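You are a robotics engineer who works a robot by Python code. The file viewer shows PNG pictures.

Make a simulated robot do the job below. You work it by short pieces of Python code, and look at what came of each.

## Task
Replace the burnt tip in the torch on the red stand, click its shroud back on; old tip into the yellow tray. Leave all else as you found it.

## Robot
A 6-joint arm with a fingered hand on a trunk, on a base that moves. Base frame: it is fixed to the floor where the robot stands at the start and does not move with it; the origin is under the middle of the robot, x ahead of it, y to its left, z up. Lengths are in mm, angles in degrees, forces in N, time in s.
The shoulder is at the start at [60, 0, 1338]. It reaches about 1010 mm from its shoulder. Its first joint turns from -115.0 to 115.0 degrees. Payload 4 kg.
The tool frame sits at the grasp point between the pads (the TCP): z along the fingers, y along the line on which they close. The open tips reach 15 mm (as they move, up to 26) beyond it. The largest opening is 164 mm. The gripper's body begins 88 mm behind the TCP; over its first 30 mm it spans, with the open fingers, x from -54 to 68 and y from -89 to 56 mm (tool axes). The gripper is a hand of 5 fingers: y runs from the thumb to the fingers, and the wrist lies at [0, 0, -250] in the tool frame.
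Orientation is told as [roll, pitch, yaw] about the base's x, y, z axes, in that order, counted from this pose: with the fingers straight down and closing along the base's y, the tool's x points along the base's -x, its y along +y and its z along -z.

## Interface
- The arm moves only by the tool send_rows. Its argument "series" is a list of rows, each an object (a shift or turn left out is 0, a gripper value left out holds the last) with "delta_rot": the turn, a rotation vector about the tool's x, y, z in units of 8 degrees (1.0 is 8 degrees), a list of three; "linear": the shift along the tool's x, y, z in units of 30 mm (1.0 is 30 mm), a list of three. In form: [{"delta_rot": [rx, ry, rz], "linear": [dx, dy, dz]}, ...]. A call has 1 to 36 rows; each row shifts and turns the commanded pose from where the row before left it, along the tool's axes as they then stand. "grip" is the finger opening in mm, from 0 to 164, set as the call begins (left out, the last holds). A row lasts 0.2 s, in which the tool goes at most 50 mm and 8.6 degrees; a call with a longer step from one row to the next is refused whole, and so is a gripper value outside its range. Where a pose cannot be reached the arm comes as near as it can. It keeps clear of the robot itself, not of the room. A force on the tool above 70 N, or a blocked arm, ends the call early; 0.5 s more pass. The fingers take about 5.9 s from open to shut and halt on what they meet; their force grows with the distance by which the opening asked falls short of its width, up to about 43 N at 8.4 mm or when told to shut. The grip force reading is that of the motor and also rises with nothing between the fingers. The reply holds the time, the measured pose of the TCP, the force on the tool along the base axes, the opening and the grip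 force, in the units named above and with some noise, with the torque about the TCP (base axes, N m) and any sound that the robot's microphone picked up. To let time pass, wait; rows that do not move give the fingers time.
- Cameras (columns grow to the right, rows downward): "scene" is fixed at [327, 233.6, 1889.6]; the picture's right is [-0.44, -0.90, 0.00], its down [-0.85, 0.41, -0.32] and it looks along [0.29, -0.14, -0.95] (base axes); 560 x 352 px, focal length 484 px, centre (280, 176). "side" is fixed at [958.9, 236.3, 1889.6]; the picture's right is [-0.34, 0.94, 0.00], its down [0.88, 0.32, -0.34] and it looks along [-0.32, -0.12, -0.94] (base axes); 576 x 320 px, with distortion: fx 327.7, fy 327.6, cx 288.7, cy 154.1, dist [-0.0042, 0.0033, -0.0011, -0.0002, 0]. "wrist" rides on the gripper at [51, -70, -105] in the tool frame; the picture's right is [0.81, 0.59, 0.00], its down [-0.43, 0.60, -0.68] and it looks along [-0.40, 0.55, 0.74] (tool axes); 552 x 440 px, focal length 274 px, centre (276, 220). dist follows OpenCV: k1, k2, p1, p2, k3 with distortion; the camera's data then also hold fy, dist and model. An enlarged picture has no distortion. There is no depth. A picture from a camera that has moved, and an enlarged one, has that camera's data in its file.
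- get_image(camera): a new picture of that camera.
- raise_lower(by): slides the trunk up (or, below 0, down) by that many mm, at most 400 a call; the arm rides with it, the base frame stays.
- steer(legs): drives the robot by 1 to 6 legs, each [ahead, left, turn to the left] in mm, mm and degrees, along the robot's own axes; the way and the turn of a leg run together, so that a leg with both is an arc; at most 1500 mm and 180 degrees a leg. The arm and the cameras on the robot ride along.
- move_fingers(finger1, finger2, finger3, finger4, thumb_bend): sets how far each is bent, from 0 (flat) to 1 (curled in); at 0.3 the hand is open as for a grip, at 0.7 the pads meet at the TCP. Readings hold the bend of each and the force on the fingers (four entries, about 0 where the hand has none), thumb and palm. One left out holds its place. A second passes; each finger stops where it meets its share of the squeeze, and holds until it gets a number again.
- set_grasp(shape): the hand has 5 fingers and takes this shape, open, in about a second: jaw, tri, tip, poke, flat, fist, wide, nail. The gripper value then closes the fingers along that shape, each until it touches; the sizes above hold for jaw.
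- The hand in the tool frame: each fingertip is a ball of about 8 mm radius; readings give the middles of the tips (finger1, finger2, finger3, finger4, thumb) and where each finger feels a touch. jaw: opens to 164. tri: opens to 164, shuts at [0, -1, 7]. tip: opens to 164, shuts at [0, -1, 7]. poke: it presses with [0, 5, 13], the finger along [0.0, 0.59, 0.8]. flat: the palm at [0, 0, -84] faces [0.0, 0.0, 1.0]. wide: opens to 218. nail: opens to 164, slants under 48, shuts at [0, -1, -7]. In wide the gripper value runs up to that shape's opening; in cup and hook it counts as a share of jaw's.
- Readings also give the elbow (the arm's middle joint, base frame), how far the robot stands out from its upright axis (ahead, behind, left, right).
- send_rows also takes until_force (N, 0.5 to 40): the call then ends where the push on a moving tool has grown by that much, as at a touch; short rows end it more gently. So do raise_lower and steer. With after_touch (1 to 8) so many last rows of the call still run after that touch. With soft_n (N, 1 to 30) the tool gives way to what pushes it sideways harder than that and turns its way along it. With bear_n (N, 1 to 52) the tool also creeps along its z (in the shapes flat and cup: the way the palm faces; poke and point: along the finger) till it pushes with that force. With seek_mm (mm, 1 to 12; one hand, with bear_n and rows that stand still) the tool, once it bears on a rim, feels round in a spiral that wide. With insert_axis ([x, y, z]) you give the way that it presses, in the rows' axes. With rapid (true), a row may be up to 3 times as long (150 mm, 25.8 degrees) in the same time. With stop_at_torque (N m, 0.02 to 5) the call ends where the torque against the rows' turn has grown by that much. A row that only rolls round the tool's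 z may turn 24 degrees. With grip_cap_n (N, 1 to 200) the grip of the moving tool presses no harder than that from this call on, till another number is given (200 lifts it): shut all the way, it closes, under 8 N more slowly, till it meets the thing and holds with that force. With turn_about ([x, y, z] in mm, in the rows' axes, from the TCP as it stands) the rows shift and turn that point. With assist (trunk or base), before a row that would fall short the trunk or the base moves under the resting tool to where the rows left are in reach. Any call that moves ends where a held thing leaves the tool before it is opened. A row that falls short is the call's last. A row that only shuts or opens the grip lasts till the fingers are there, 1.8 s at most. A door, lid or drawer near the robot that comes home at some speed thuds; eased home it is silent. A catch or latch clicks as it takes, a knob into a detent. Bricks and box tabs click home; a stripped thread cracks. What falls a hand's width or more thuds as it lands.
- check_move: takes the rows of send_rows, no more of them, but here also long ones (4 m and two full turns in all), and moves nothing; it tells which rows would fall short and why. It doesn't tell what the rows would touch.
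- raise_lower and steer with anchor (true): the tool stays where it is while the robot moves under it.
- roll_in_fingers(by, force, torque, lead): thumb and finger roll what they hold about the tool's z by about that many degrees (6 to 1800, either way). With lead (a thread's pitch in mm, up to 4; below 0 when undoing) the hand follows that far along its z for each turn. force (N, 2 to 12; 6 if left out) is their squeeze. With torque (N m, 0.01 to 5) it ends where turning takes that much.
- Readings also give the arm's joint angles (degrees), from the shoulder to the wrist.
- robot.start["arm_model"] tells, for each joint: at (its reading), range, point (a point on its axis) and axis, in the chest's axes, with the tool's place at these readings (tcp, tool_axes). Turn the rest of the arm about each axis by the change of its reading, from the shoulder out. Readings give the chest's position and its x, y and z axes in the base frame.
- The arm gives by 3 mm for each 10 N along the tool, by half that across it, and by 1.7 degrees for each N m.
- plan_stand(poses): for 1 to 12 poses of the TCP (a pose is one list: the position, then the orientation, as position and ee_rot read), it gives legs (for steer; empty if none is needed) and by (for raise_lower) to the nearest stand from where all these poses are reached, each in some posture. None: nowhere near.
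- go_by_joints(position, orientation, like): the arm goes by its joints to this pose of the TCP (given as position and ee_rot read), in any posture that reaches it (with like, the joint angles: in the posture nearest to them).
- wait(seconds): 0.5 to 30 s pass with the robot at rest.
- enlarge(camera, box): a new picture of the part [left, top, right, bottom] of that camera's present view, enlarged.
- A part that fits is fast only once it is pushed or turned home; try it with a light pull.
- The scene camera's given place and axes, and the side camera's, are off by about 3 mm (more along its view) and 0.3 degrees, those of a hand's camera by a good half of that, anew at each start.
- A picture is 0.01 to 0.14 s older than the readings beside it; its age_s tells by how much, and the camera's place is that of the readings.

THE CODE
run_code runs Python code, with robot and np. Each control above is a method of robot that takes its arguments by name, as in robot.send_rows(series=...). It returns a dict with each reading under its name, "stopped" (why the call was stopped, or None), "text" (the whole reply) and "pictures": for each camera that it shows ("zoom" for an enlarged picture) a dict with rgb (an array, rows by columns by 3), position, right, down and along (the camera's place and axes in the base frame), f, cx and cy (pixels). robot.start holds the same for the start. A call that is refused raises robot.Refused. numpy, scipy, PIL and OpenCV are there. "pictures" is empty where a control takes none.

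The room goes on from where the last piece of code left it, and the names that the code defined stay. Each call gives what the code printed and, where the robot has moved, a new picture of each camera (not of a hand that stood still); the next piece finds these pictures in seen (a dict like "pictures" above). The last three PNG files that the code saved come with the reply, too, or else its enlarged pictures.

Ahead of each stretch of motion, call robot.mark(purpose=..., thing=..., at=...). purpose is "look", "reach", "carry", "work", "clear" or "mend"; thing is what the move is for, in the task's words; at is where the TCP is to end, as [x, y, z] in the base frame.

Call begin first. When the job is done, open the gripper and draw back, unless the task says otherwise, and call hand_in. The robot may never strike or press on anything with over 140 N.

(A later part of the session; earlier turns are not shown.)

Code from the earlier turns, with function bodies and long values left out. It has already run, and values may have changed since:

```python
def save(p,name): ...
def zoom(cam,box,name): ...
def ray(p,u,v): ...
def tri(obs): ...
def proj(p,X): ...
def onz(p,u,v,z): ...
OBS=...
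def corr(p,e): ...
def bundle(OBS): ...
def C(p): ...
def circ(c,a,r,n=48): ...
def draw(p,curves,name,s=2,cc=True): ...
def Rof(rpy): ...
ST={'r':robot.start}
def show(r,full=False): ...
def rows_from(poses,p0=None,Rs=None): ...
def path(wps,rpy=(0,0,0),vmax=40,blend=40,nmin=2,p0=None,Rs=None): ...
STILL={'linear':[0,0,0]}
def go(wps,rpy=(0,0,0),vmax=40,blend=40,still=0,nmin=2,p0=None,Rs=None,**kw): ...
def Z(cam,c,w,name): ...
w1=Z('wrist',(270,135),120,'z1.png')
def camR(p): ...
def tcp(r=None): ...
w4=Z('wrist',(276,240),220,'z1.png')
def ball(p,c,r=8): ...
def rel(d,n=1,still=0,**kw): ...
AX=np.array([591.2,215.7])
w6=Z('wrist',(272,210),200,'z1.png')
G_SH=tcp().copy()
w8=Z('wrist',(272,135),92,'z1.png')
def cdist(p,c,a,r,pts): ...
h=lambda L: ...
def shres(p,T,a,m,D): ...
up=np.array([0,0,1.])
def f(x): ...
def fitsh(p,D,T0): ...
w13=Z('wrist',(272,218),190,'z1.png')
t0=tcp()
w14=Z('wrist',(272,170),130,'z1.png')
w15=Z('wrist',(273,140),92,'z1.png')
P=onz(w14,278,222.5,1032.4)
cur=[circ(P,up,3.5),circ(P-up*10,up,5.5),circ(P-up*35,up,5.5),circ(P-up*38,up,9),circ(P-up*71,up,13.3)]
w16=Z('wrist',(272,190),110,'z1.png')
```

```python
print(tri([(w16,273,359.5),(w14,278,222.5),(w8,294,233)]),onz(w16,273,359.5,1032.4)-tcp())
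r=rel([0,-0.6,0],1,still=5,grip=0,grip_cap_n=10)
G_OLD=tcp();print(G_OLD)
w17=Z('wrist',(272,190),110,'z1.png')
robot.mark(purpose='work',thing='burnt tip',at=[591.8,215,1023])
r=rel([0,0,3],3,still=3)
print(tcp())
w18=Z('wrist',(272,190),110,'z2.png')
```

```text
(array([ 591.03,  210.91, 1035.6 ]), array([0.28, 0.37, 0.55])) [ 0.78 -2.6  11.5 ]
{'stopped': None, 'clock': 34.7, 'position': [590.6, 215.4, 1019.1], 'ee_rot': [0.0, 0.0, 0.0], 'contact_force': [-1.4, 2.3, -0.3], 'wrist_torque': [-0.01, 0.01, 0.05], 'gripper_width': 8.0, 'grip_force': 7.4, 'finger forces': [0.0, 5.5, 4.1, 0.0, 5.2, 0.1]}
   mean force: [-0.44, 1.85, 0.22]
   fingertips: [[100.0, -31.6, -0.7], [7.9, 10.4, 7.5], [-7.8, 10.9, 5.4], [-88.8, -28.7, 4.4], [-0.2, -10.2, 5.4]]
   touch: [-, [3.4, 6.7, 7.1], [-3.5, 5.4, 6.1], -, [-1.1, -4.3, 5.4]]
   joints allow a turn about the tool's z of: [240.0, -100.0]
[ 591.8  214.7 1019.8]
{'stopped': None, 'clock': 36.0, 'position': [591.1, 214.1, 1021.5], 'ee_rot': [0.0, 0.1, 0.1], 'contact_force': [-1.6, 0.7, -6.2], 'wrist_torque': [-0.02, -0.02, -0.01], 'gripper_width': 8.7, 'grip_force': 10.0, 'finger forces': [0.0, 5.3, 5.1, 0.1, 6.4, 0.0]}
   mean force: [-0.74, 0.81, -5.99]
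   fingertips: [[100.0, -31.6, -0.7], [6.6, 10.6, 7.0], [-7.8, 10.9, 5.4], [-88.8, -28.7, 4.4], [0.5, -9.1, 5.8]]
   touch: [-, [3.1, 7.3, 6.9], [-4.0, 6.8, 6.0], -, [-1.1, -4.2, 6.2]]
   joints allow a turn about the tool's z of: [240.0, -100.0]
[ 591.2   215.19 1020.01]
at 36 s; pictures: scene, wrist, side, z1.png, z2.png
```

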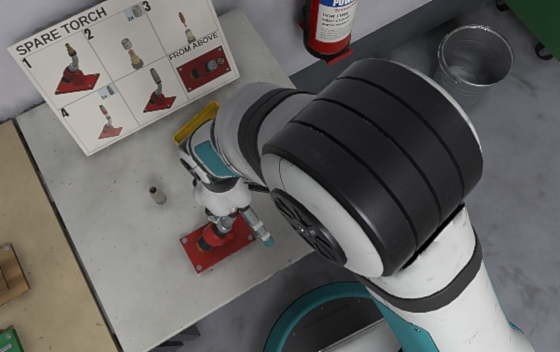

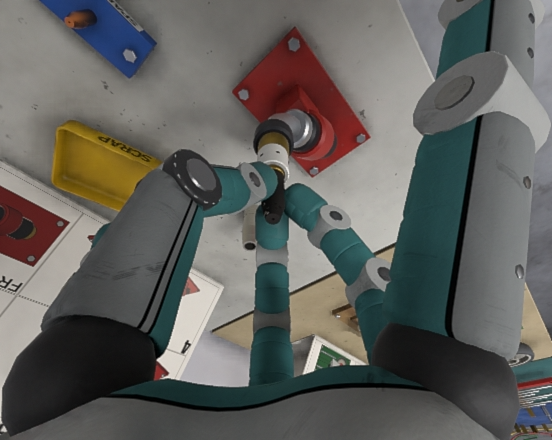

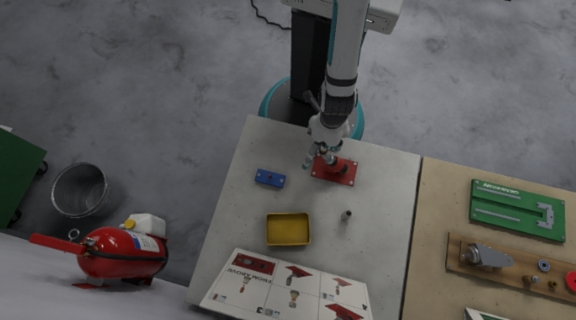

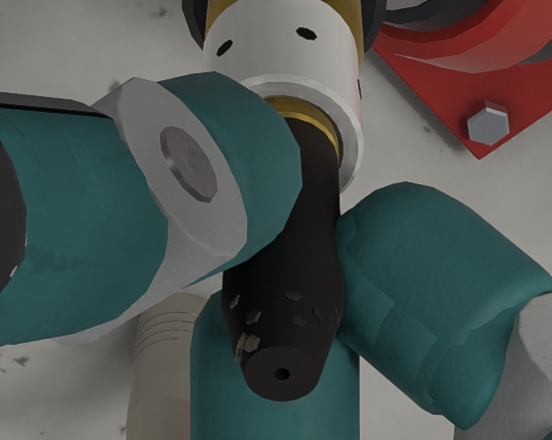

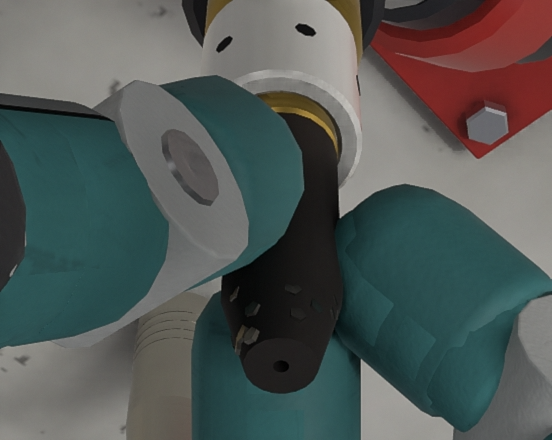

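```python
r=rel([0,0.2,-2],1)
r=show(robot.roll_in_fingers(by=-270,force=9,lead=-1.25))
print(tcp())
w19=Z('wrist',(272,190),110,'z1.png')
```

```text
{'stopped': None, 'clock': 36.5, 'position': [591.3, 214.1, 1021.1], 'ee_rot': [0.0, 0.0, 0.1], 'contact_force': [-2.7, 0.2, -2.7], 'wrist_torque': [0.0, 0.01, 0.0], 'gripper_width': 8.7, 'grip_force': 9.5, 'finger forces': [0.0, 5.8, 5.2, 0.0, 7.5, 0.0]}
   fingertips: [[100.0, -31.6, -0.7], [8.4, 10.6, 7.1], [-7.8, 10.9, 5.4], [-88.8, -28.7, 4.4], [0.5, -9.1, 5.8]]
   touch: [-, [2.6, 7.6, 7.1], [-3.7, 6.6, 6.7], -, [-0.7, -4.2, 6.1]]
   joints allow a turn about the tool's z of: [240.0, -100.0]
{'stopped': 'it has come off its thread and is still held', 'clock': 60.0, 'position': [597.3, 225.1, 1025.0], 'ee_rot': [-0.2, 0.0, 41.7], 'contact_force': [0.3, 1.3, -0.5], 'wrist_torque': [-0.02, -0.03, 0.01], 'gripper_width': 5.9, 'grip_force': 6.7, 'finger forces': [0.0, 4.7, 0.1, 0.0, 0.0, 0.0]}
   fingertips: [[107.1, -34.2, -5.9], [6.8, 10.1, 6.7], [-4.8, 3.1, 4.7], [-105.9, -35.3, -5.7], [0.4, -9.1, 4.7]]
   touch: [-, [5.3, 6.1, 6.1], -, -, -]
   fingers rolled: -270.0
   strokes: 4
   stopped: it has come off its thread and is still held
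[ 598.95  224.09 1025.26]
at 60 s; pictures: scene, wrist, side, z1.png
```

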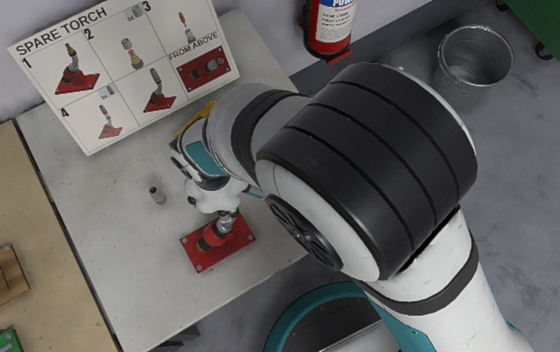

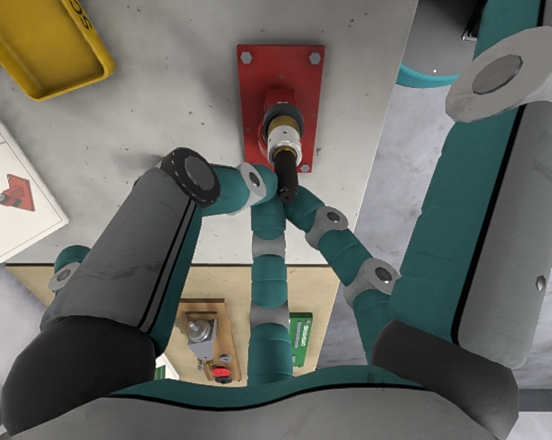

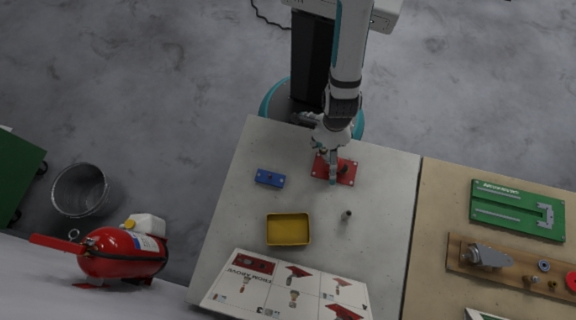

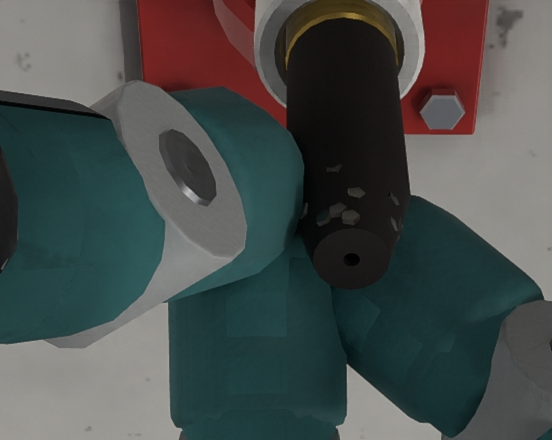

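```python
AX=np.array([591.8,216.3])
def here(): return (tcp()+np.array(ST['r']['position']))/2
def spin(deg,step=22,dz=0,still=0,**kw):
    # deg: anticlockwise seen from above; dz up
    n=int(np.ceil(abs(deg)/step))
    row={'delta_rot':[0,0,float(-deg/n/8)]}
    if dz:row['linear']=[0,0,float(-dz/n/30)]
    r=show(robot.send_rows(series=[row]*n+[STILL]*still,**kw));ST['rpy']=tuple(r['ee_rot']);return r
VIEWS=[]
robot.mark(purpose='mend',thing='burnt tip',at=[*AX,1020])
p0=here()
r=show(robot.send_rows(series=[STILL]*3+path([[*AX,1020]],rpy=(0,0,41.7),vmax=6,p0=p0),grip=26))
print(here());w20=Z('wrist',(272,190),110,'z1.png')
r=spin(-270,still=1)
print(here());w21=Z('wrist',(272,190),110,'z2.png')
```

```text
{'stopped': None, 'clock': 62.8, 'position': [592.5, 215.2, 1022.1], 'ee_rot': [-0.2, 0.0, 41.7], 'contact_force': [0.2, 0.0, 0.4], 'wrist_torque': [0.03, -0.01, -0.01], 'gripper_width': 26.7, 'grip_force': 0.0, 'finger forces': [0.0, 0.1, 0.0, 0.0, 0.0, 0.0]}
   fingertips: [[113.2, -37.0, -10.7], [11.9, 16.7, 6.9], [-12.0, 17.0, 6.4], [-112.2, -36.1, -9.4], [-0.4, -20.7, 6.6]]
   joints allow a turn about the tool's z of: [280.0, -60.0]
[ 593.07  215.24 1022.08]
{'stopped': None, 'clock': 65.8, 'position': [591.6, 216.7, 1021.2], 'ee_rot': [0.2, -0.2, 131.6], 'contact_force': [-0.6, 0.2, 0.6], 'wrist_torque': [0.02, 0.0, 0.01], 'gripper_width': 26.7, 'grip_force': 0.0, 'finger forces': [0.0, 0.0, 0.0, 0.0, 0.0, 0.0]}
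   fingertips: [[113.2, -37.0, -10.7], [13.1, 16.4, 6.5], [-12.0, 17.0, 6.4], [-110.4, -36.0, -9.1], [-0.4, -20.7, 6.6]]
   joints allow a turn about the tool's z of: [10.0, -330.0]
[ 591.46  216.49 1021.36]
at 66 s; pictures: scene, wrist, side, z1.png, z2.png
```

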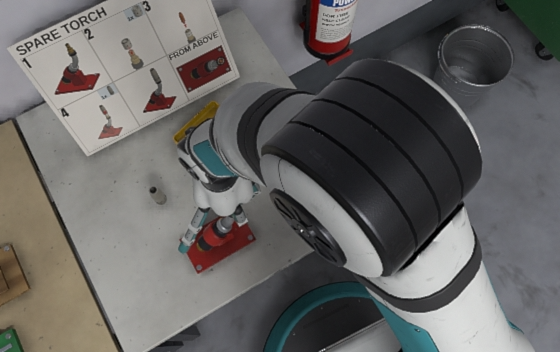

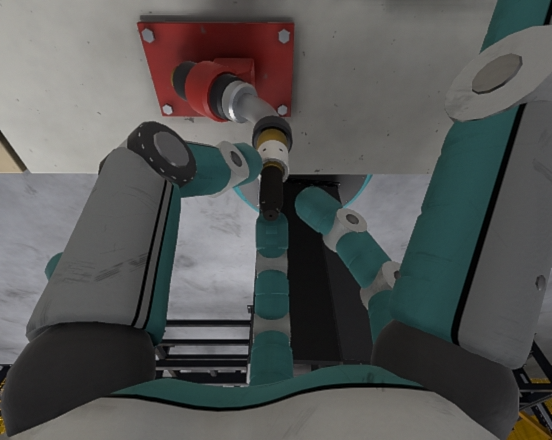

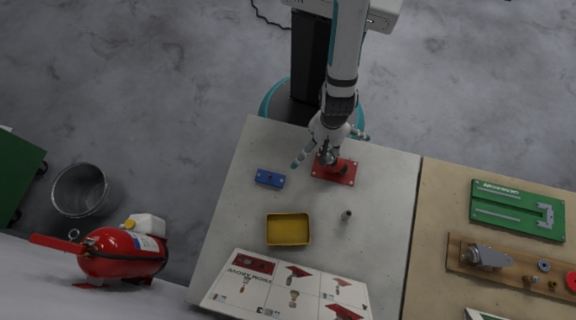

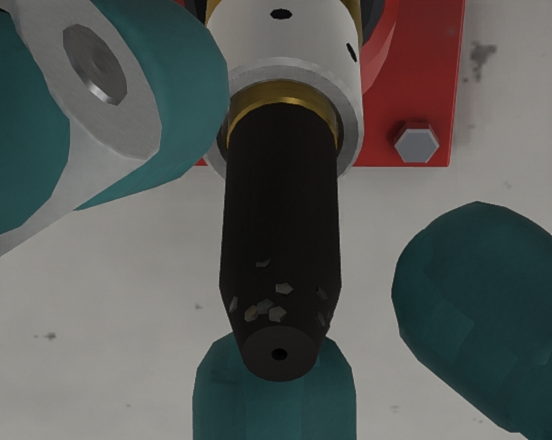

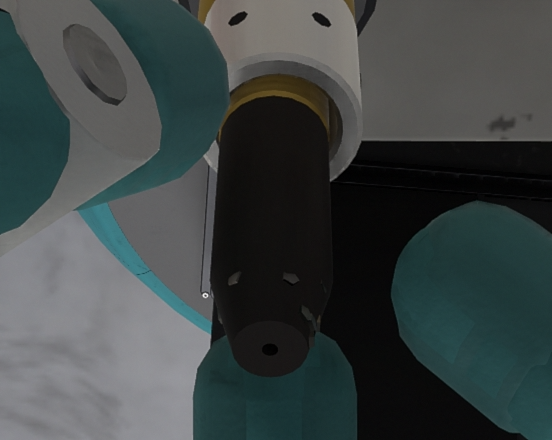

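```python
robot.mark(purpose='work',thing='burnt tip',at=[*AX,1019])
r=rel([0,0,-2.5],1,still=6,grip=0,grip_cap_n=26)
print(here());w22=Z('wrist',(272,190),110,'z1.png')
r=spin(60,step=8,stop_at_torque=0.7,still=2)
print(here());w23=Z('wrist',(272,190),110,'z2.png')
```

```text
{'stopped': None, 'clock': 67.9, 'position': [590.8, 217.8, 1017.3], 'ee_rot': [0.1, -0.2, 132.0], 'contact_force': [-1.3, 0.3, 0.2], 'wrist_torque': [-0.02, 0.01, 0.01], 'gripper_width': 6.0, 'grip_force': 25.9, 'finger forces': [0.0, 15.6, 14.8, 0.0, 24.7, 0.0]}
   mean force: [-0.5, 0.44, -0.12]
   fingertips: [[99.0, -32.0, 0.2], [7.7, 9.1, 6.8], [-6.3, 8.8, 6.9], [-95.0, -31.4, 2.7], [0.0, -11.6, 5.8]]
   touch: [-, [2.8, 5.8, 7.3], [-3.1, 4.8, 6.5], -, [0.5, -6.6, 5.9]]
   joints allow a turn about the tool's z of: [10.0, -330.0]
[ 591.65  216.9  1017.45]
{'stopped': None, 'clock': 70.4, 'position': [587.9, 214.9, 1018.1], 'ee_rot': [0.1, -0.1, -168.0], 'contact_force': [-6.1, -1.1, -0.3], 'wrist_torque': [0.04, 0.02, 0.01], 'gripper_width': 5.5, 'grip_force': 25.8, 'finger forces': [0.0, 19.3, 12.3, 0.0, 25.3, 0.0]}
   mean force: [-4.26, 1.45, -0.74]
   fingertips: [[99.0, -32.0, 0.2], [9.1, 7.9, 6.8], [-3.0, 7.6, 4.9], [-95.0, -31.4, 2.7], [0.0, -11.6, 5.8]]
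   touch: [-, [5.9, 3.1, 6.8], [-0.2, 4.5, 6.0], -, [2.2, -7.0, 6.6]]
   joints allow a turn about the tool's z of: [70.0, -270.0]
[ 588.52  214.7  1018.45]
at 70 s; pictures: scene, wrist, side, z1.png, z2.png
```

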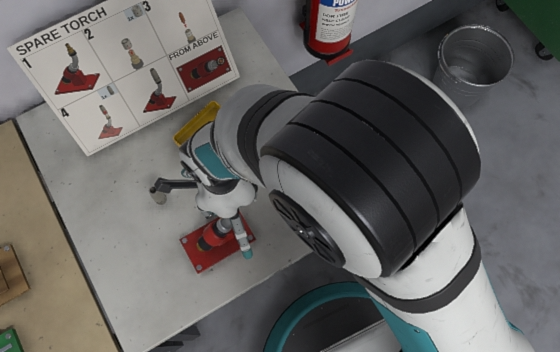

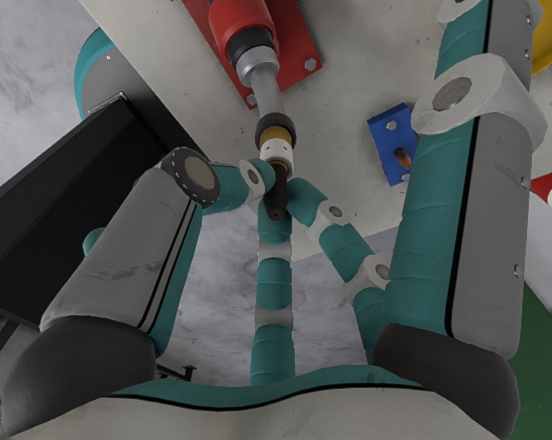

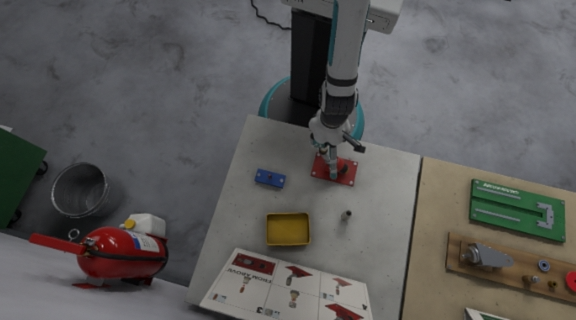

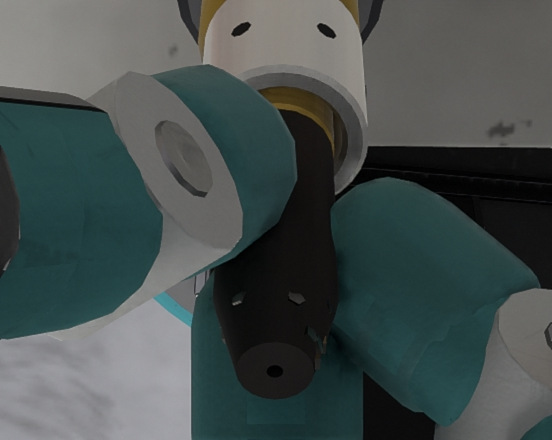

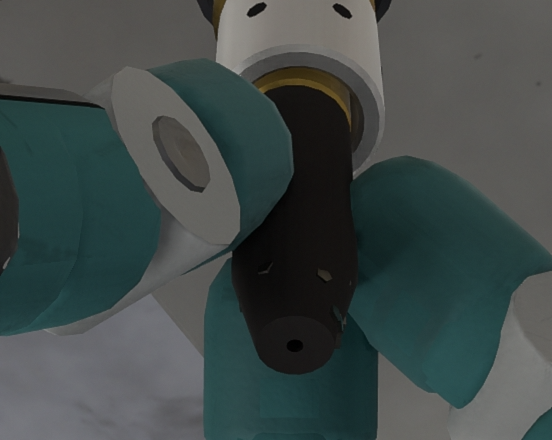

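```python
r=spin(110,step=20,dz=0.4,grip_cap_n=10,still=2)
print(here());w24=Z('wrist',(272,190),110,'z1.png')
```

```text
{'stopped': None, 'clock': 72.1, 'position': [593.7, 215.0, 1020.2], 'ee_rot': [0.3, -0.1, -57.8], 'contact_force': [1.9, -3.8, 0.4], 'wrist_torque': [-0.01, 0.01, 0.0], 'gripper_width': 5.5, 'grip_force': 10.5, 'finger forces': [0.0, 9.1, 4.7, 0.0, 10.5, 0.0]}
   mean force: [2.65, -2.96, -0.11]
   fingertips: [[99.0, -32.0, 0.2], [8.9, 9.3, 7.0], [-4.8, 9.4, 5.5], [-95.0, -31.4, 2.7], [-0.5, -11.9, 6.8]]
   touch: [-, [4.6, 4.4, 7.5], [-1.4, 5.4, 5.6], -, [0.5, -5.9, 7.0]]
   joints allow a turn about the tool's z of: [180.0, -160.0]
[ 593.78  215.25 1019.83]
at 72 s; pictures: scene, wrist, side, z1.png
```

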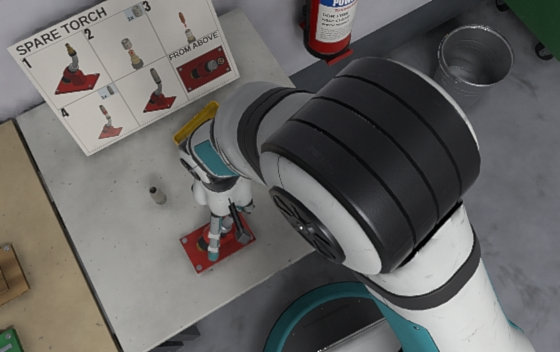

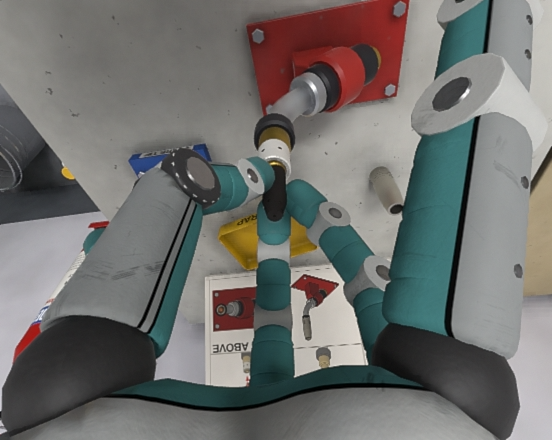

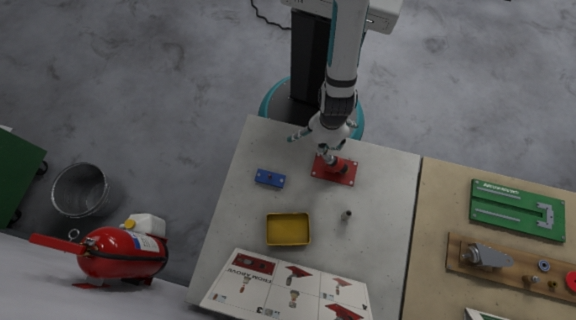

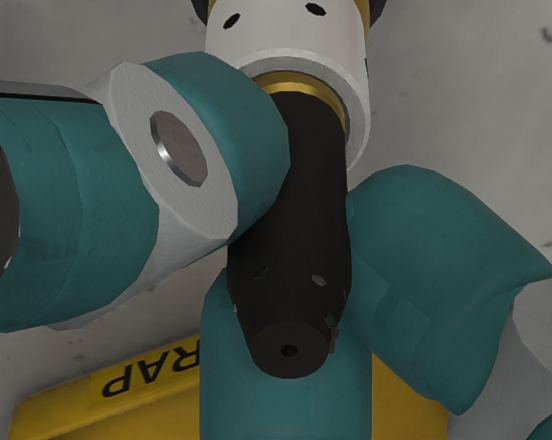

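```python
r=spin(152,step=22,dz=2.0,still=3)
print(here());w25=Z('wrist',(272,190),110,'z1.png')
```

```text
{'stopped': None, 'clock': 74.3, 'position': [591.2, 217.9, 1020.1], 'ee_rot': [-0.1, -0.1, 94.0], 'contact_force': [-1.5, 3.1, -2.8], 'wrist_torque': [-0.01, -0.01, 0.02], 'gripper_width': 4.6, 'grip_force': 10.4, 'finger forces': [0.1, 7.6, 5.0, 0.0, 8.9, 0.0]}
   mean force: [-1.14, 5.74, -3.26]
   fingertips: [[99.0, -32.0, 0.2], [6.4, 8.6, 6.5], [-7.1, 9.2, 6.4], [-95.0, -31.4, 2.7], [-0.2, -11.0, 6.3]]
   touch: [-, [4.7, 4.6, 7.1], [-2.9, 4.2, 6.7], -, [-0.1, -5.8, 7.1]]
   joints allow a turn about the tool's z of: [330.0, 0.0]
[ 591.71  217.86 1020.18]
at 74 s; pictures: scene, wrist, side, z1.png
```

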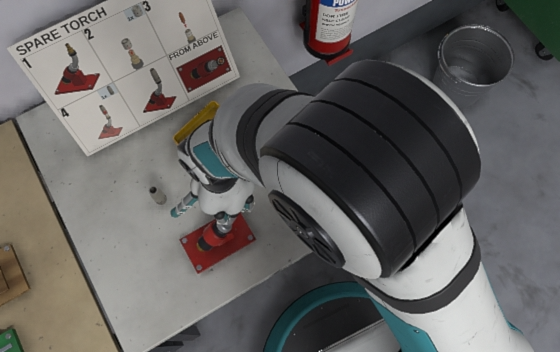

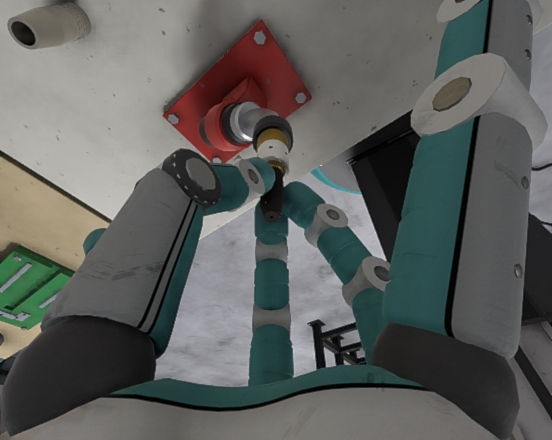

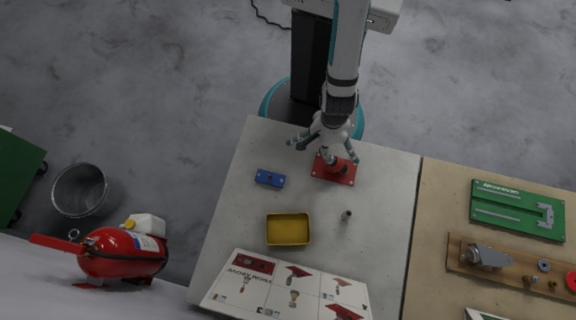

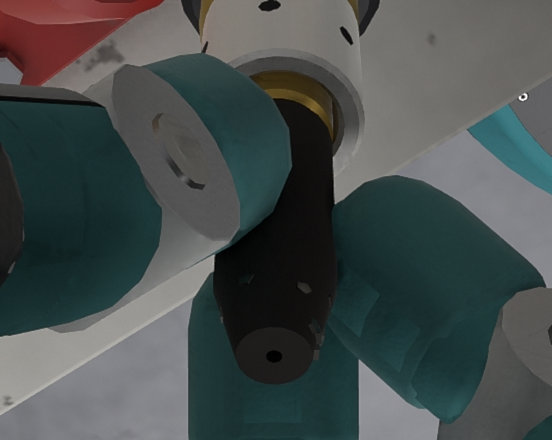

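```python
def regrip(deg,dz=0,cap=10,op=17):
    n=int(np.ceil(abs(deg)/23.5))
    row={'delta_rot':[0,0,float(-deg/n/8)]}
    r=robot.send_rows(series=[STILL,STILL,{'linear':[0,0,float(-dz/30)]},STILL]+[row]*n,grip=op)
    ST['r']=r
    print('open',r['stopped'],r['gripper_width'],here(),r['clock'])
    r=robot.send_rows(series=[STILL]*2,grip=0,grip_cap_n=cap);ST['r']=r;ST['rpy']=tuple(r['ee_rot'])
    print('shut',r['stopped'],r['gripper_width'],r['grip_force'],r.get('mean force'),r['finger forces'],here(),r['clock'])
    return r
regrip(-324,dz=-1.5)
w26=Z('wrist',(272,190),110,'z1.png')
r=spin(324,step=23.5,dz=2.6,still=3)
print(here());w27=Z('wrist',(272,190),110,'z2.png')
```

```text
open None 17.6 [ 590.87  215.92 1019.52] 80.7
shut None 7.8 7.1 [0.15, -0.36, 0.06] [0.0, 4.6, 3.3, 0.0, 6.2, 0.1] [ 590.92  215.92 1019.32] 82.4
{'stopped': None, 'clock': 86.2, 'position': [591.0, 216.4, 1020.8], 'ee_rot': [0.1, 0.0, 94.1], 'contact_force': [-0.2, 1.0, -4.1], 'wrist_torque': [0.0, -0.02, 0.01], 'gripper_width': 7.6, 'grip_force': 9.5, 'finger forces': [0.0, 5.7, 5.5, 0.0, 8.0, 0.1]}
   mean force: [-0.07, 2.11, -2.71]
   fingertips: [[89.5, -28.7, 5.7], [5.7, 9.2, 6.5], [-7.0, 9.1, 5.8], [-94.5, -31.0, 2.8], [-0.3, -11.6, 6.0]]
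   touch: [-, [3.1, 3.9, 7.2], [-3.8, 4.6, 6.3], -, [-1.0, -7.7, 6.2]]
   joints allow a turn about the tool's z of: [330.0, 0.0]
[ 590.79  216.54 1020.86]
at 86 s; pictures: scene, wrist, side, z1.png, z2.png
```

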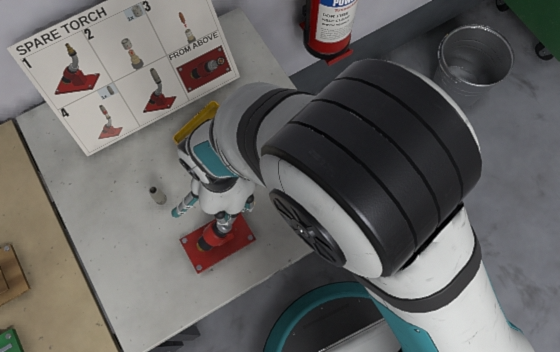

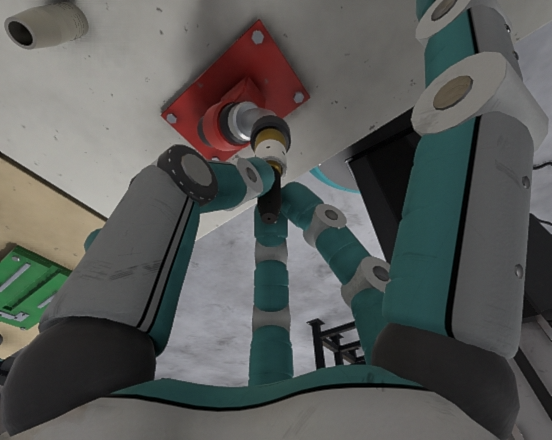

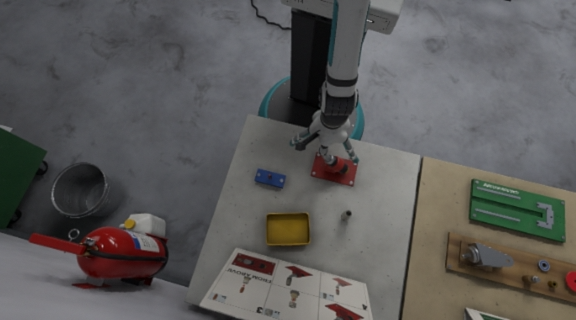

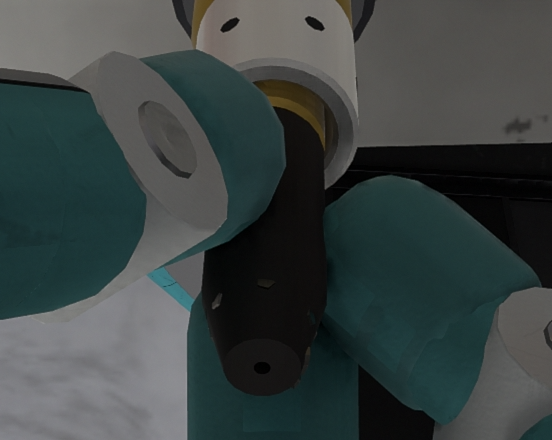

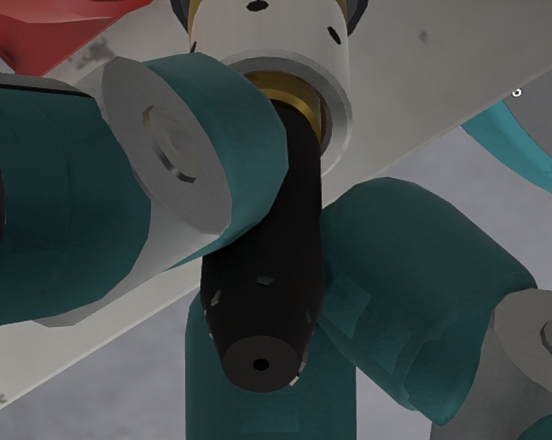

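```python
NST=2
for k in range(3):
    regrip(-324,dz=-1.5)
    r=spin(324,step=23.5,dz=2.7,still=3);NST+=1
    print(NST,here());w27=Z('wrist',(272,190),110,f'z{k+1}.png')
    if r['stopped'] or r['mean force'][2]>-1.7:break
```

```text
open None 18.0 [ 592.63  216.09 1020.49] 91.2
shut None 7.5 6.7 [0.28, -0.33, 0.38] [0.0, 3.3, 4.6, 0.0, 6.8, 0.1] [ 592.28  215.21 1019.79] 92.7
{'stopped': None, 'clock': 96.3, 'position': [591.7, 214.6, 1022.4], 'ee_rot': [-0.1, 0.1, 93.8], 'contact_force': [1.0, -1.3, -3.3], 'wrist_torque': [0.03, -0.02, -0.03], 'gripper_width': 6.4, 'grip_force': 9.7, 'finger forces': [0.1, 4.8, 5.6, 0.1, 9.7, 0.0]}
   mean force: [0.41, -1.05, -3.17]
   fingertips: [[88.8, -28.9, 5.1], [5.9, 9.4, 7.9], [-8.1, 8.7, 7.2], [-88.7, -29.1, 5.8], [-0.2, -10.6, 7.1]]
   touch: [-, [2.2, 3.6, 6.9], [-4.8, 5.8, 6.7], -, [-0.2, -5.7, 7.3]]
   joints allow a turn about the tool's z of: [330.0, 0.0]
3 [ 591.45  215.15 1022.4 ]
open None 17.6 [ 591.8   215.68 1021.4 ] 101.4
shut None 6.3 9.7 [0.14, 0.23, 0.39] [0.0, 6.8, 6.1, 0.1, 9.8, 0.0] [ 591.06  216.5  1021.25] 102.9
{'stopped': None, 'clock': 106.5, 'position': [591.5, 216.8, 1022.5], 'ee_rot': [0.0, -0.2, 93.6], 'contact_force': [2.6, -2.0, -2.4], 'wrist_torque': [-0.01, -0.02, 0.0], 'gripper_width': 6.0, 'grip_force': 9.7, 'finger forces': [0.0, 6.6, 4.8, 0.0, 9.5, 0.0]}
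   mean force: [1.04, -0.89, -2.39]
   fingertips: [[90.1, -28.9, 5.0], [7.1, 8.0, 7.3], [-7.4, 8.5, 7.0], [-88.6, -29.1, 5.3], [0.1, -11.9, 6.8]]
   touch: [-, [2.8, 4.3, 6.9], [-3.1, 5.6, 6.5], -, [-0.2, -6.7, 7.1]]
   joints allow a turn about the tool's z of: [330.0, 0.0]
4 [ 591.07  216.8  1023.34]
open None 17.6 [ 592.49  217.47 1023.93] 111.5
shut None 8.2 8.2 [0.03, -0.06, 0.34] [0.0, 4.1, 4.3, 0.0, 6.6, 0.0] [ 592.26  216.43 1022.68] 113.0
{'stopped': None, 'clock': 116.7, 'position': [591.6, 216.2, 1027.0], 'ee_rot': [0.0, -0.1, 93.9], 'contact_force': [-0.3, -0.2, 0.0], 'wrist_torque': [-0.02, 0.01, -0.04], 'gripper_width': 8.5, 'grip_force': 9.8, 'finger forces': [0.0, 6.0, 5.7, 0.0, 8.7, 0.0]}
   mean force: [-0.18, 0.3, -0.29]
   fingertips: [[99.8, -33.0, -0.2], [6.7, 9.0, 7.1], [-6.9, 10.0, 5.5], [-89.2, -29.3, 4.8], [-0.4, -10.8, 5.9]]
   touch: [-, [2.8, 4.6, 7.4], [-4.2, 4.8, 6.3], -, [0.2, -6.0, 6.1]]
   joints allow a turn about the tool's z of: [330.0, 0.0]
5 [ 592.21  215.42 1026.09]
at 117 s; pictures: scene, wrist, side, z1.png, z2.png, z3.png
```

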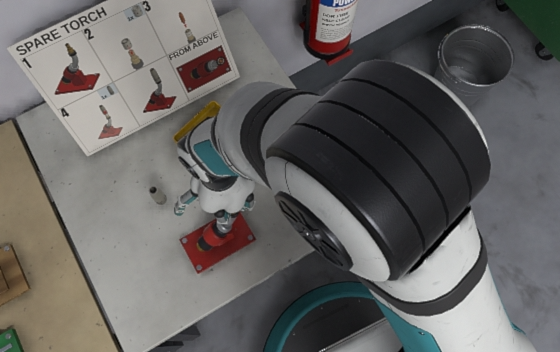

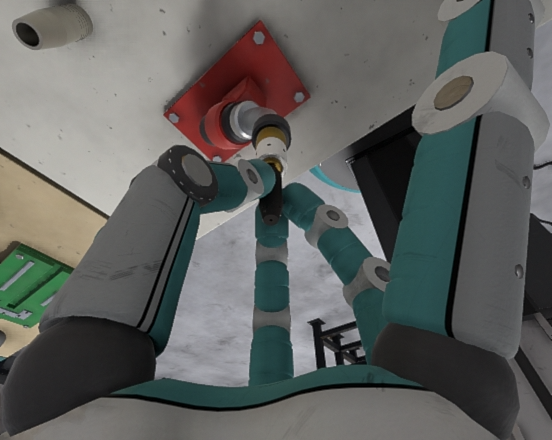

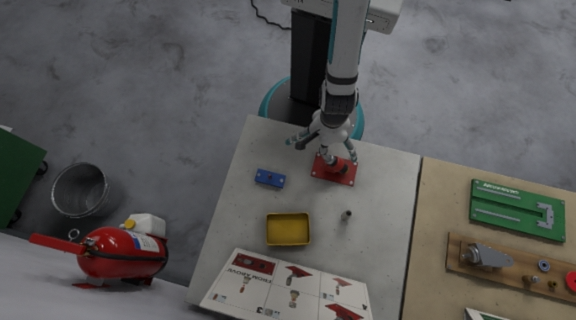

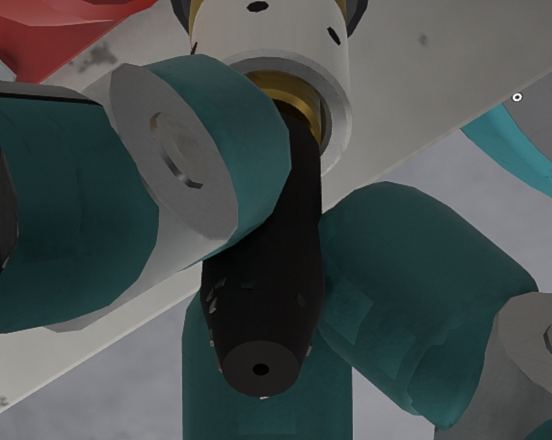

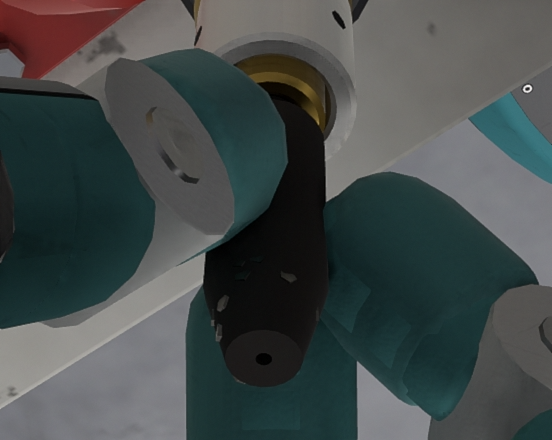

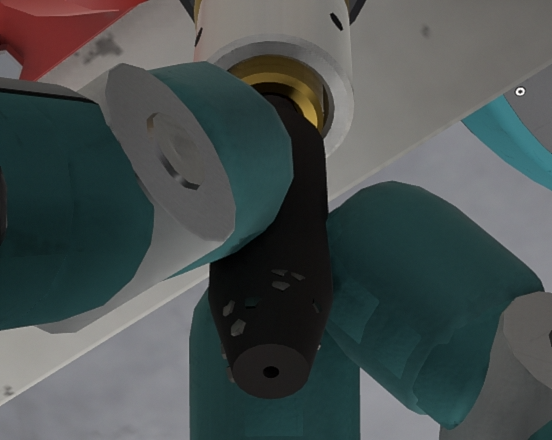

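```python
W_FREE=w27;P_FREE=here()
robot.mark(purpose='carry',thing='burnt tip',at=[*AX,1046])
r=rel([0,0,20],4,until_force=4)
print(here());w28=Z('wrist',(272,170),110,'z1.png');w29=Z('wrist',(272,155),92,'z2.png');P28=here()
draw(w29,[],'z2.png')
```

```text
{'stopped': None, 'clock': 117.9, 'position': [592.0, 214.7, 1046.6], 'ee_rot': [0.0, -0.1, 93.8], 'contact_force': [0.8, -0.6, 0.2], 'wrist_torque': [-0.04, 0.0, -0.01], 'gripper_width': 8.0, 'grip_force': 9.6, 'finger forces': [0.0, 5.7, 5.8, 0.1, 8.5, 0.0]}
   fingertips: [[99.8, -33.0, -0.2], [5.6, 8.9, 7.0], [-8.8, 9.4, 6.6], [-89.2, -29.3, 4.8], [-0.4, -10.8, 5.9]]
   touch: [-, [3.6, 4.6, 6.9], [-4.4, 5.5, 5.7], -, [-0.9, -6.0, 5.9]]
   joints allow a turn about the tool's z of: [330.0, 0.0]
[ 592.    214.58 1046.44]
at 118 s; pictures: scene, wrist, side, z1.png, z2.png
```

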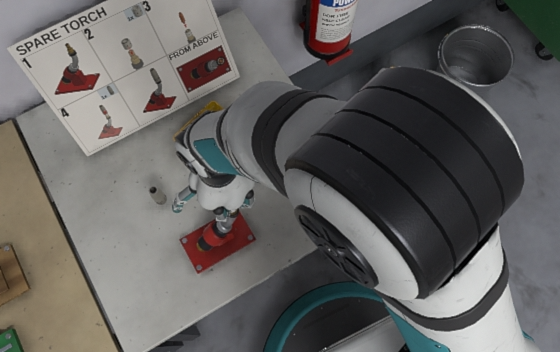

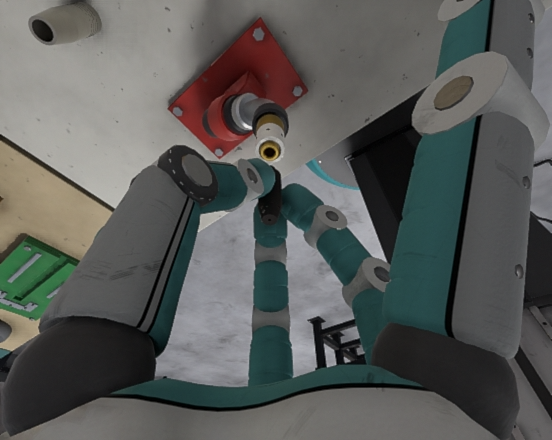

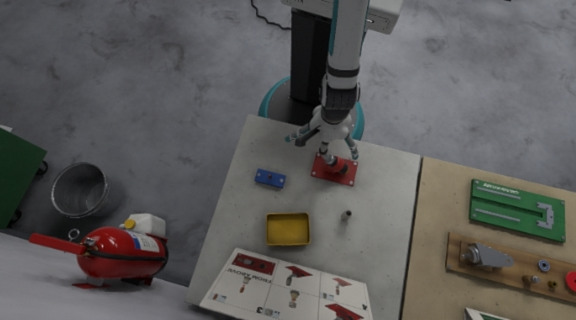

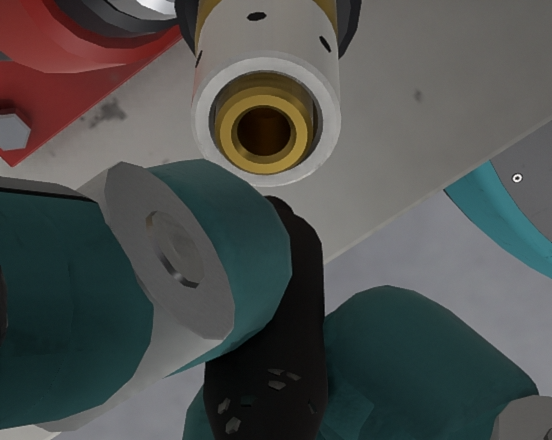

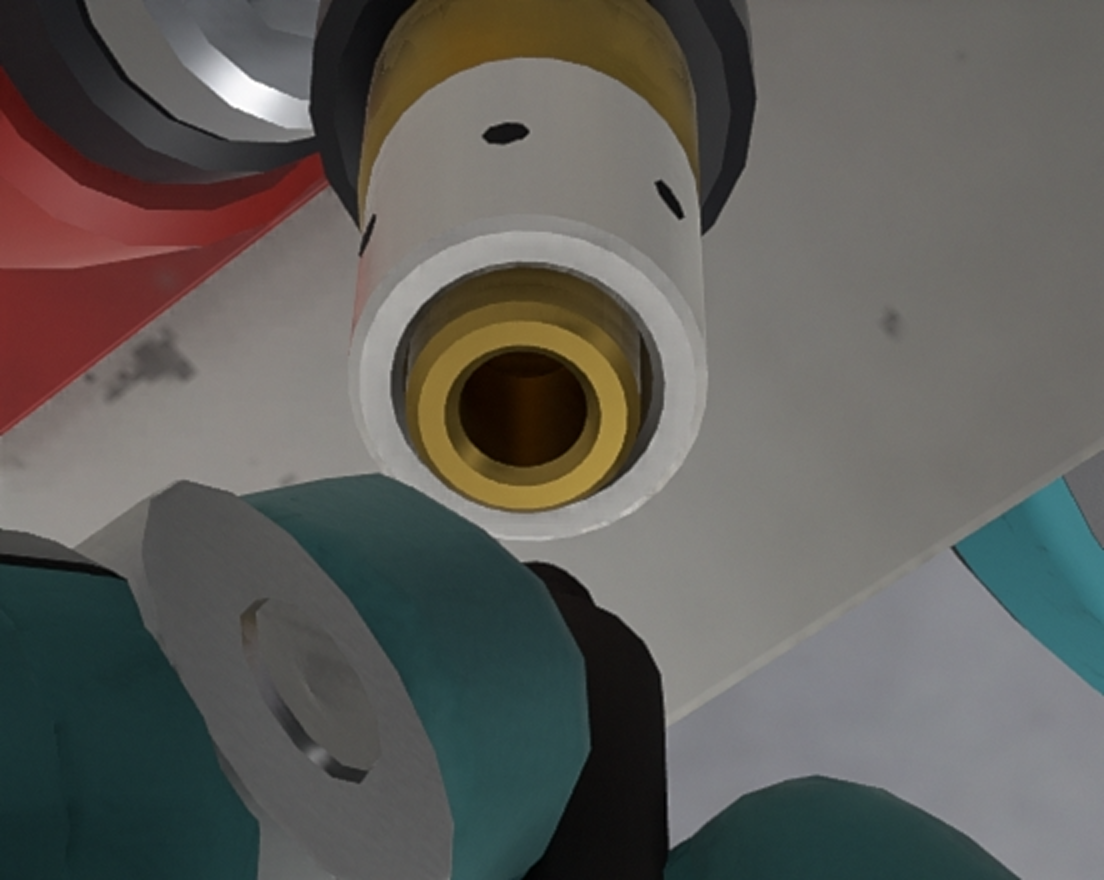

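```python
robot.mark(purpose='carry',thing='burnt tip',at=[835,189,840])
r=go([[835,189,1055],[835,189,840]],rpy=(0,0,75),vmax=36,blend=110,p0=here(),still=1);ST['rpy']=(0,0,75)
print(here());w30=Z('wrist',(272,170),200,'z1.png')
```

```text
{'stopped': None, 'clock': 121.6, 'position': [834.1, 189.1, 839.0], 'ee_rot': [-0.3, 0.2, 74.9], 'contact_force': [-0.5, -0.1, -0.3], 'wrist_torque': [0.03, 0.0, -0.02], 'gripper_width': 8.4, 'grip_force': 9.9, 'finger forces': [0.0, 5.9, 5.6, 0.0, 8.5, 0.0]}
   fingertips: [[99.8, -33.0, -0.2], [5.6, 8.9, 7.0], [-7.8, 8.8, 6.4], [-89.2, -29.3, 4.8], [-0.4, -10.8, 5.9]]
   touch: [-, [2.6, 5.5, 7.6], [-3.9, 4.8, 5.9], -, [-0.9, -6.2, 6.3]]
   joints allow a turn about the tool's z of: [320.0, -10.0]
[834.5  188.6  839.38]
at 122 s; pictures: scene, wrist, side, z1.png
```

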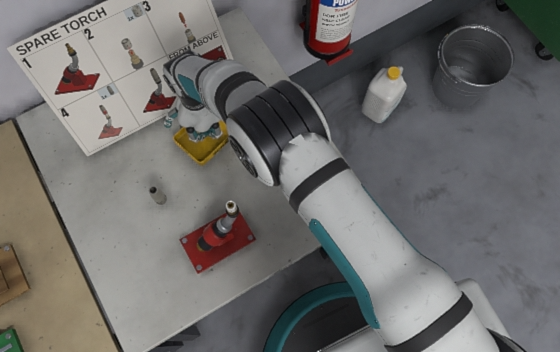

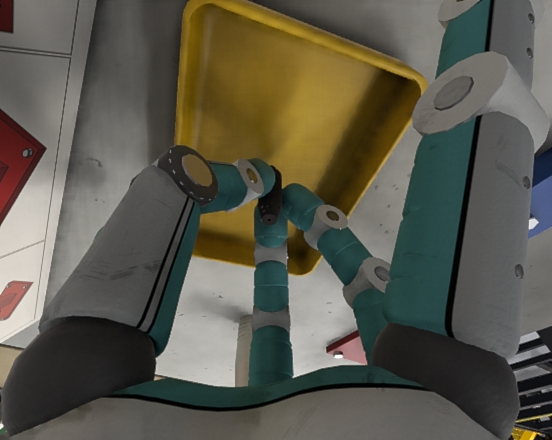

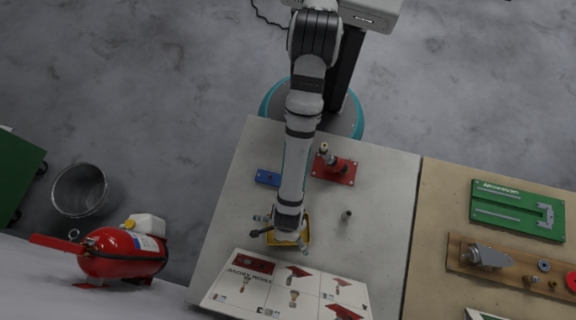

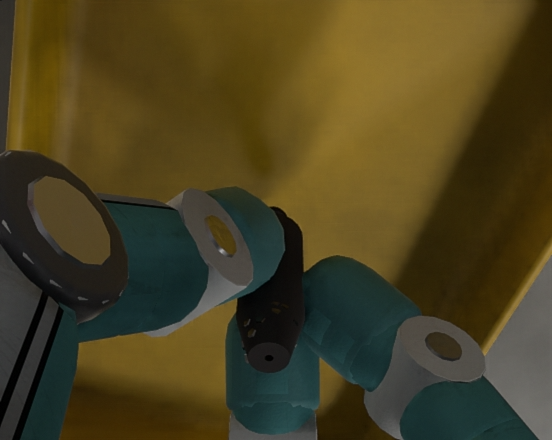

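```python
r=rel([0,0,-5],2,until_force=2)
robot.mark(purpose='clear',thing='burnt tip',at=[835,189,835])
r=show(robot.send_rows(series=[STILL],grip=27))
robot.mark(purpose='reach',thing='spare tip',at=[695,74,878])
r=go([[835,189,910],[695,74,910],[695,74,878]],rpy=(0,0,75),vmax=30,blend=35,p0=here(),still=2)
print(here());w31=Z('wrist',(272,160),110,'z1.png')
b31=Z('side',(288,229),96,'z2.png')
```

```text
{'stopped': None, 'clock': 122.3, 'position': [835.5, 189.6, 836.1], 'ee_rot': [-0.3, 0.2, 74.9], 'contact_force': [-0.2, 0.0, -0.2], 'wrist_torque': [-0.01, -0.02, -0.01], 'gripper_width': 8.4, 'grip_force': 9.9, 'finger forces': [0.0, 5.8, 5.5, 0.0, 8.4, 0.0]}
   fingertips: [[99.8, -33.0, -0.2], [5.6, 8.9, 7.0], [-7.8, 8.8, 6.4], [-89.2, -29.3, 4.8], [-0.4, -10.8, 5.9]]
   touch: [-, [3.3, 4.8, 6.9], [-3.5, 5.2, 5.6], -, [-0.6, -6.0, 5.4]]
   joints allow a turn about the tool's z of: [320.0, -10.0]
{'stopped': None, 'clock': 123.8, 'position': [835.3, 189.6, 836.3], 'ee_rot': [-0.3, 0.2, 74.9], 'contact_force': [0.7, 0.2, -0.3], 'wrist_torque': [0.01, -0.04, 0.01], 'gripper_width': 29.1, 'grip_force': 0.0, 'finger forces': [0.0, 0.1, 0.0, 0.0, 0.0, 0.0]}
   mean force: [-0.06, 0.15, 0.14]
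   fingertips: [[112.0, -35.5, -10.0], [12.1, 19.0, 6.3], [-13.2, 18.2, 7.2], [-105.3, -34.3, -4.7], [-0.5, -22.1, 6.1]]
   joints allow a turn about the tool's z of: [320.0, -10.0]
{'stopped': None, 'clock': 126.7, 'position': [693.2, 73.5, 878.6], 'ee_rot': [0.1, -0.1, 74.9], 'contact_force': [-0.8, 0.1, -0.7], 'wrist_torque': [0.01, 0.01, 0.01], 'gripper_width': 29.1, 'grip_force': 0.0, 'finger forces': [0.0, 0.1, 0.0, 0.1, 0.1, 0.0]}
   mean force: [0.19, 0.08, -0.07]
   fingertips: [[111.9, -37.2, -10.8], [12.1, 19.0, 6.3], [-13.2, 18.2, 7.2], [-105.3, -34.3, -4.7], [-0.5, -22.1, 6.1]]
   joints allow a turn about the tool's z of: [340.0, 0.0]
[693.61  73.51 877.65]
at 127 s; pictures: scene, wrist, side, z1.png, z2.png
```

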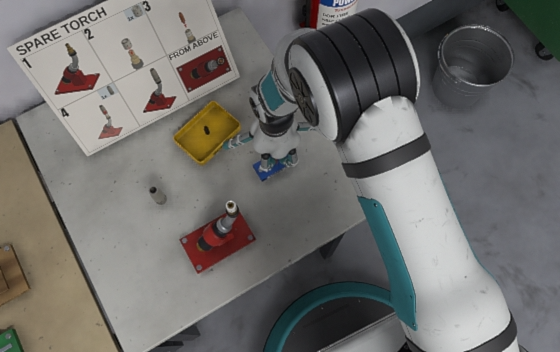

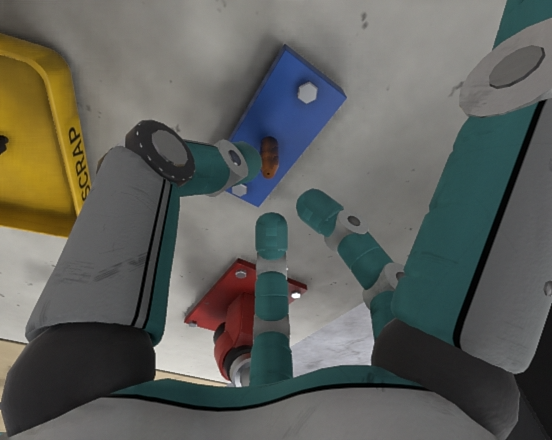

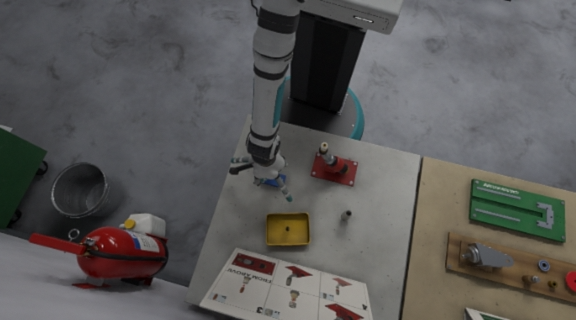

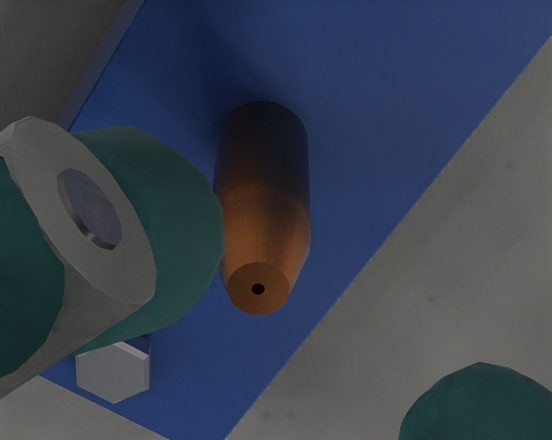

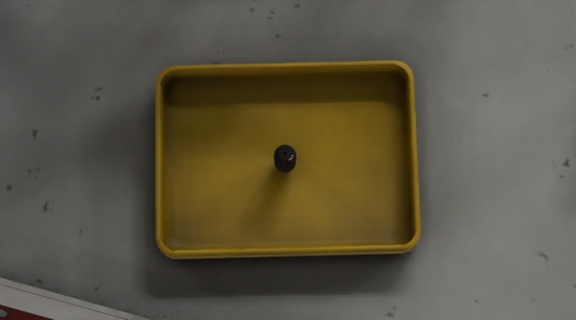

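```python
OB2=dict(OBS)
OB2['ot']=[(w8,294,233),(w1,273.5,325.5),(w4,276,264.5),(w6,278,349),(w14,278,222.5),(w16,273,359.5),(w17,282.5,374),(w19,351.5,259.5),(w20,279.5,354),(w21,270,349),(w22,274.5,371)]
OB2['ttop']=OBS['ttop']+[(w31,258,289)]
OB2['b2']=OBS['b2']+[(w31,111,375)]
OB2['r4']=OBS['r4']+[(w8,501,262),(w14,440,157),(w16,485,121),(w17,488,126)]
OB2['r2']=OBS['r2']+[(w19,440,111),(w20,416,146)]
for n in OB2:
    for p,u,v in OB2[n]:
        if p['cam']=='wrist':
            d=np.linalg.norm(tri(OB2[n])[0]-p['position']);p['sig']=max(1,0.5*p['f']/d)
E,X=bundle(OB2)
print('spare',onz(C(w31),258,289,X['ttop'][2]))
for p,u,v in OB2['ot']:print(onz(C(p),u,v,X['ot'][2]))
```

```text
cost 22.395361818883913 maxres 1.4584670053053699
scene [-1.87 -0.11  4.94  0.09 -0.24  0.05]
side [ 0.36 -1.3   1.35  0.05  0.08  0.03]
wrist [ 2.15  1.52  2.37  0.   -0.08  0.21]
stop [ 591.8   216.62 1034.92] [0.38 0.44 1.45]
ttop [694.98  75.41 851.19] [0.37 0.39 1.45]
b1 [698.48  35.49 821.34] [0.53 0.5  1.59]
b2 [691.22 115.22 821.56] [0.4  0.41 1.5 ]
r1 [558.08 203.26 813.27] [0.45 0.47 1.62]
r2 [546.69 332.68 813.3 ] [0.5  0.63 1.72]
r3 [627.84 209.42 813.56] [0.49 0.5  1.64]
r4 [616.51 338.9  812.79] [0.54 0.61 1.94]
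st1 [748.18 114.39 801.29] [0.54 0.51 1.66]
st2 [531.67 310.66 801.67] [0.51 0.64 1.72]
ot [ 592.26  216.39 1031.53] [0.25 0.21 1.39]
spare [694.99  75.15 851.19]
[ 592.39  215.43 1031.53]
[ 591.68  216.49 1031.53]
[ 592.09  216.85 1031.53]
[ 591.7   215.54 1031.53]
[ 591.86  215.95 1031.53]
[ 592.76  216.96 1031.53]
[ 592.37  217.04 1031.53]
[ 592.64  216.8  1031.53]
[ 592.87  216.82 1031.53]
[ 591.31  216.89 1031.53]
[ 593.01  215.8  1031.53]
at 127 s; pictures: none, as the robot has not moved
```

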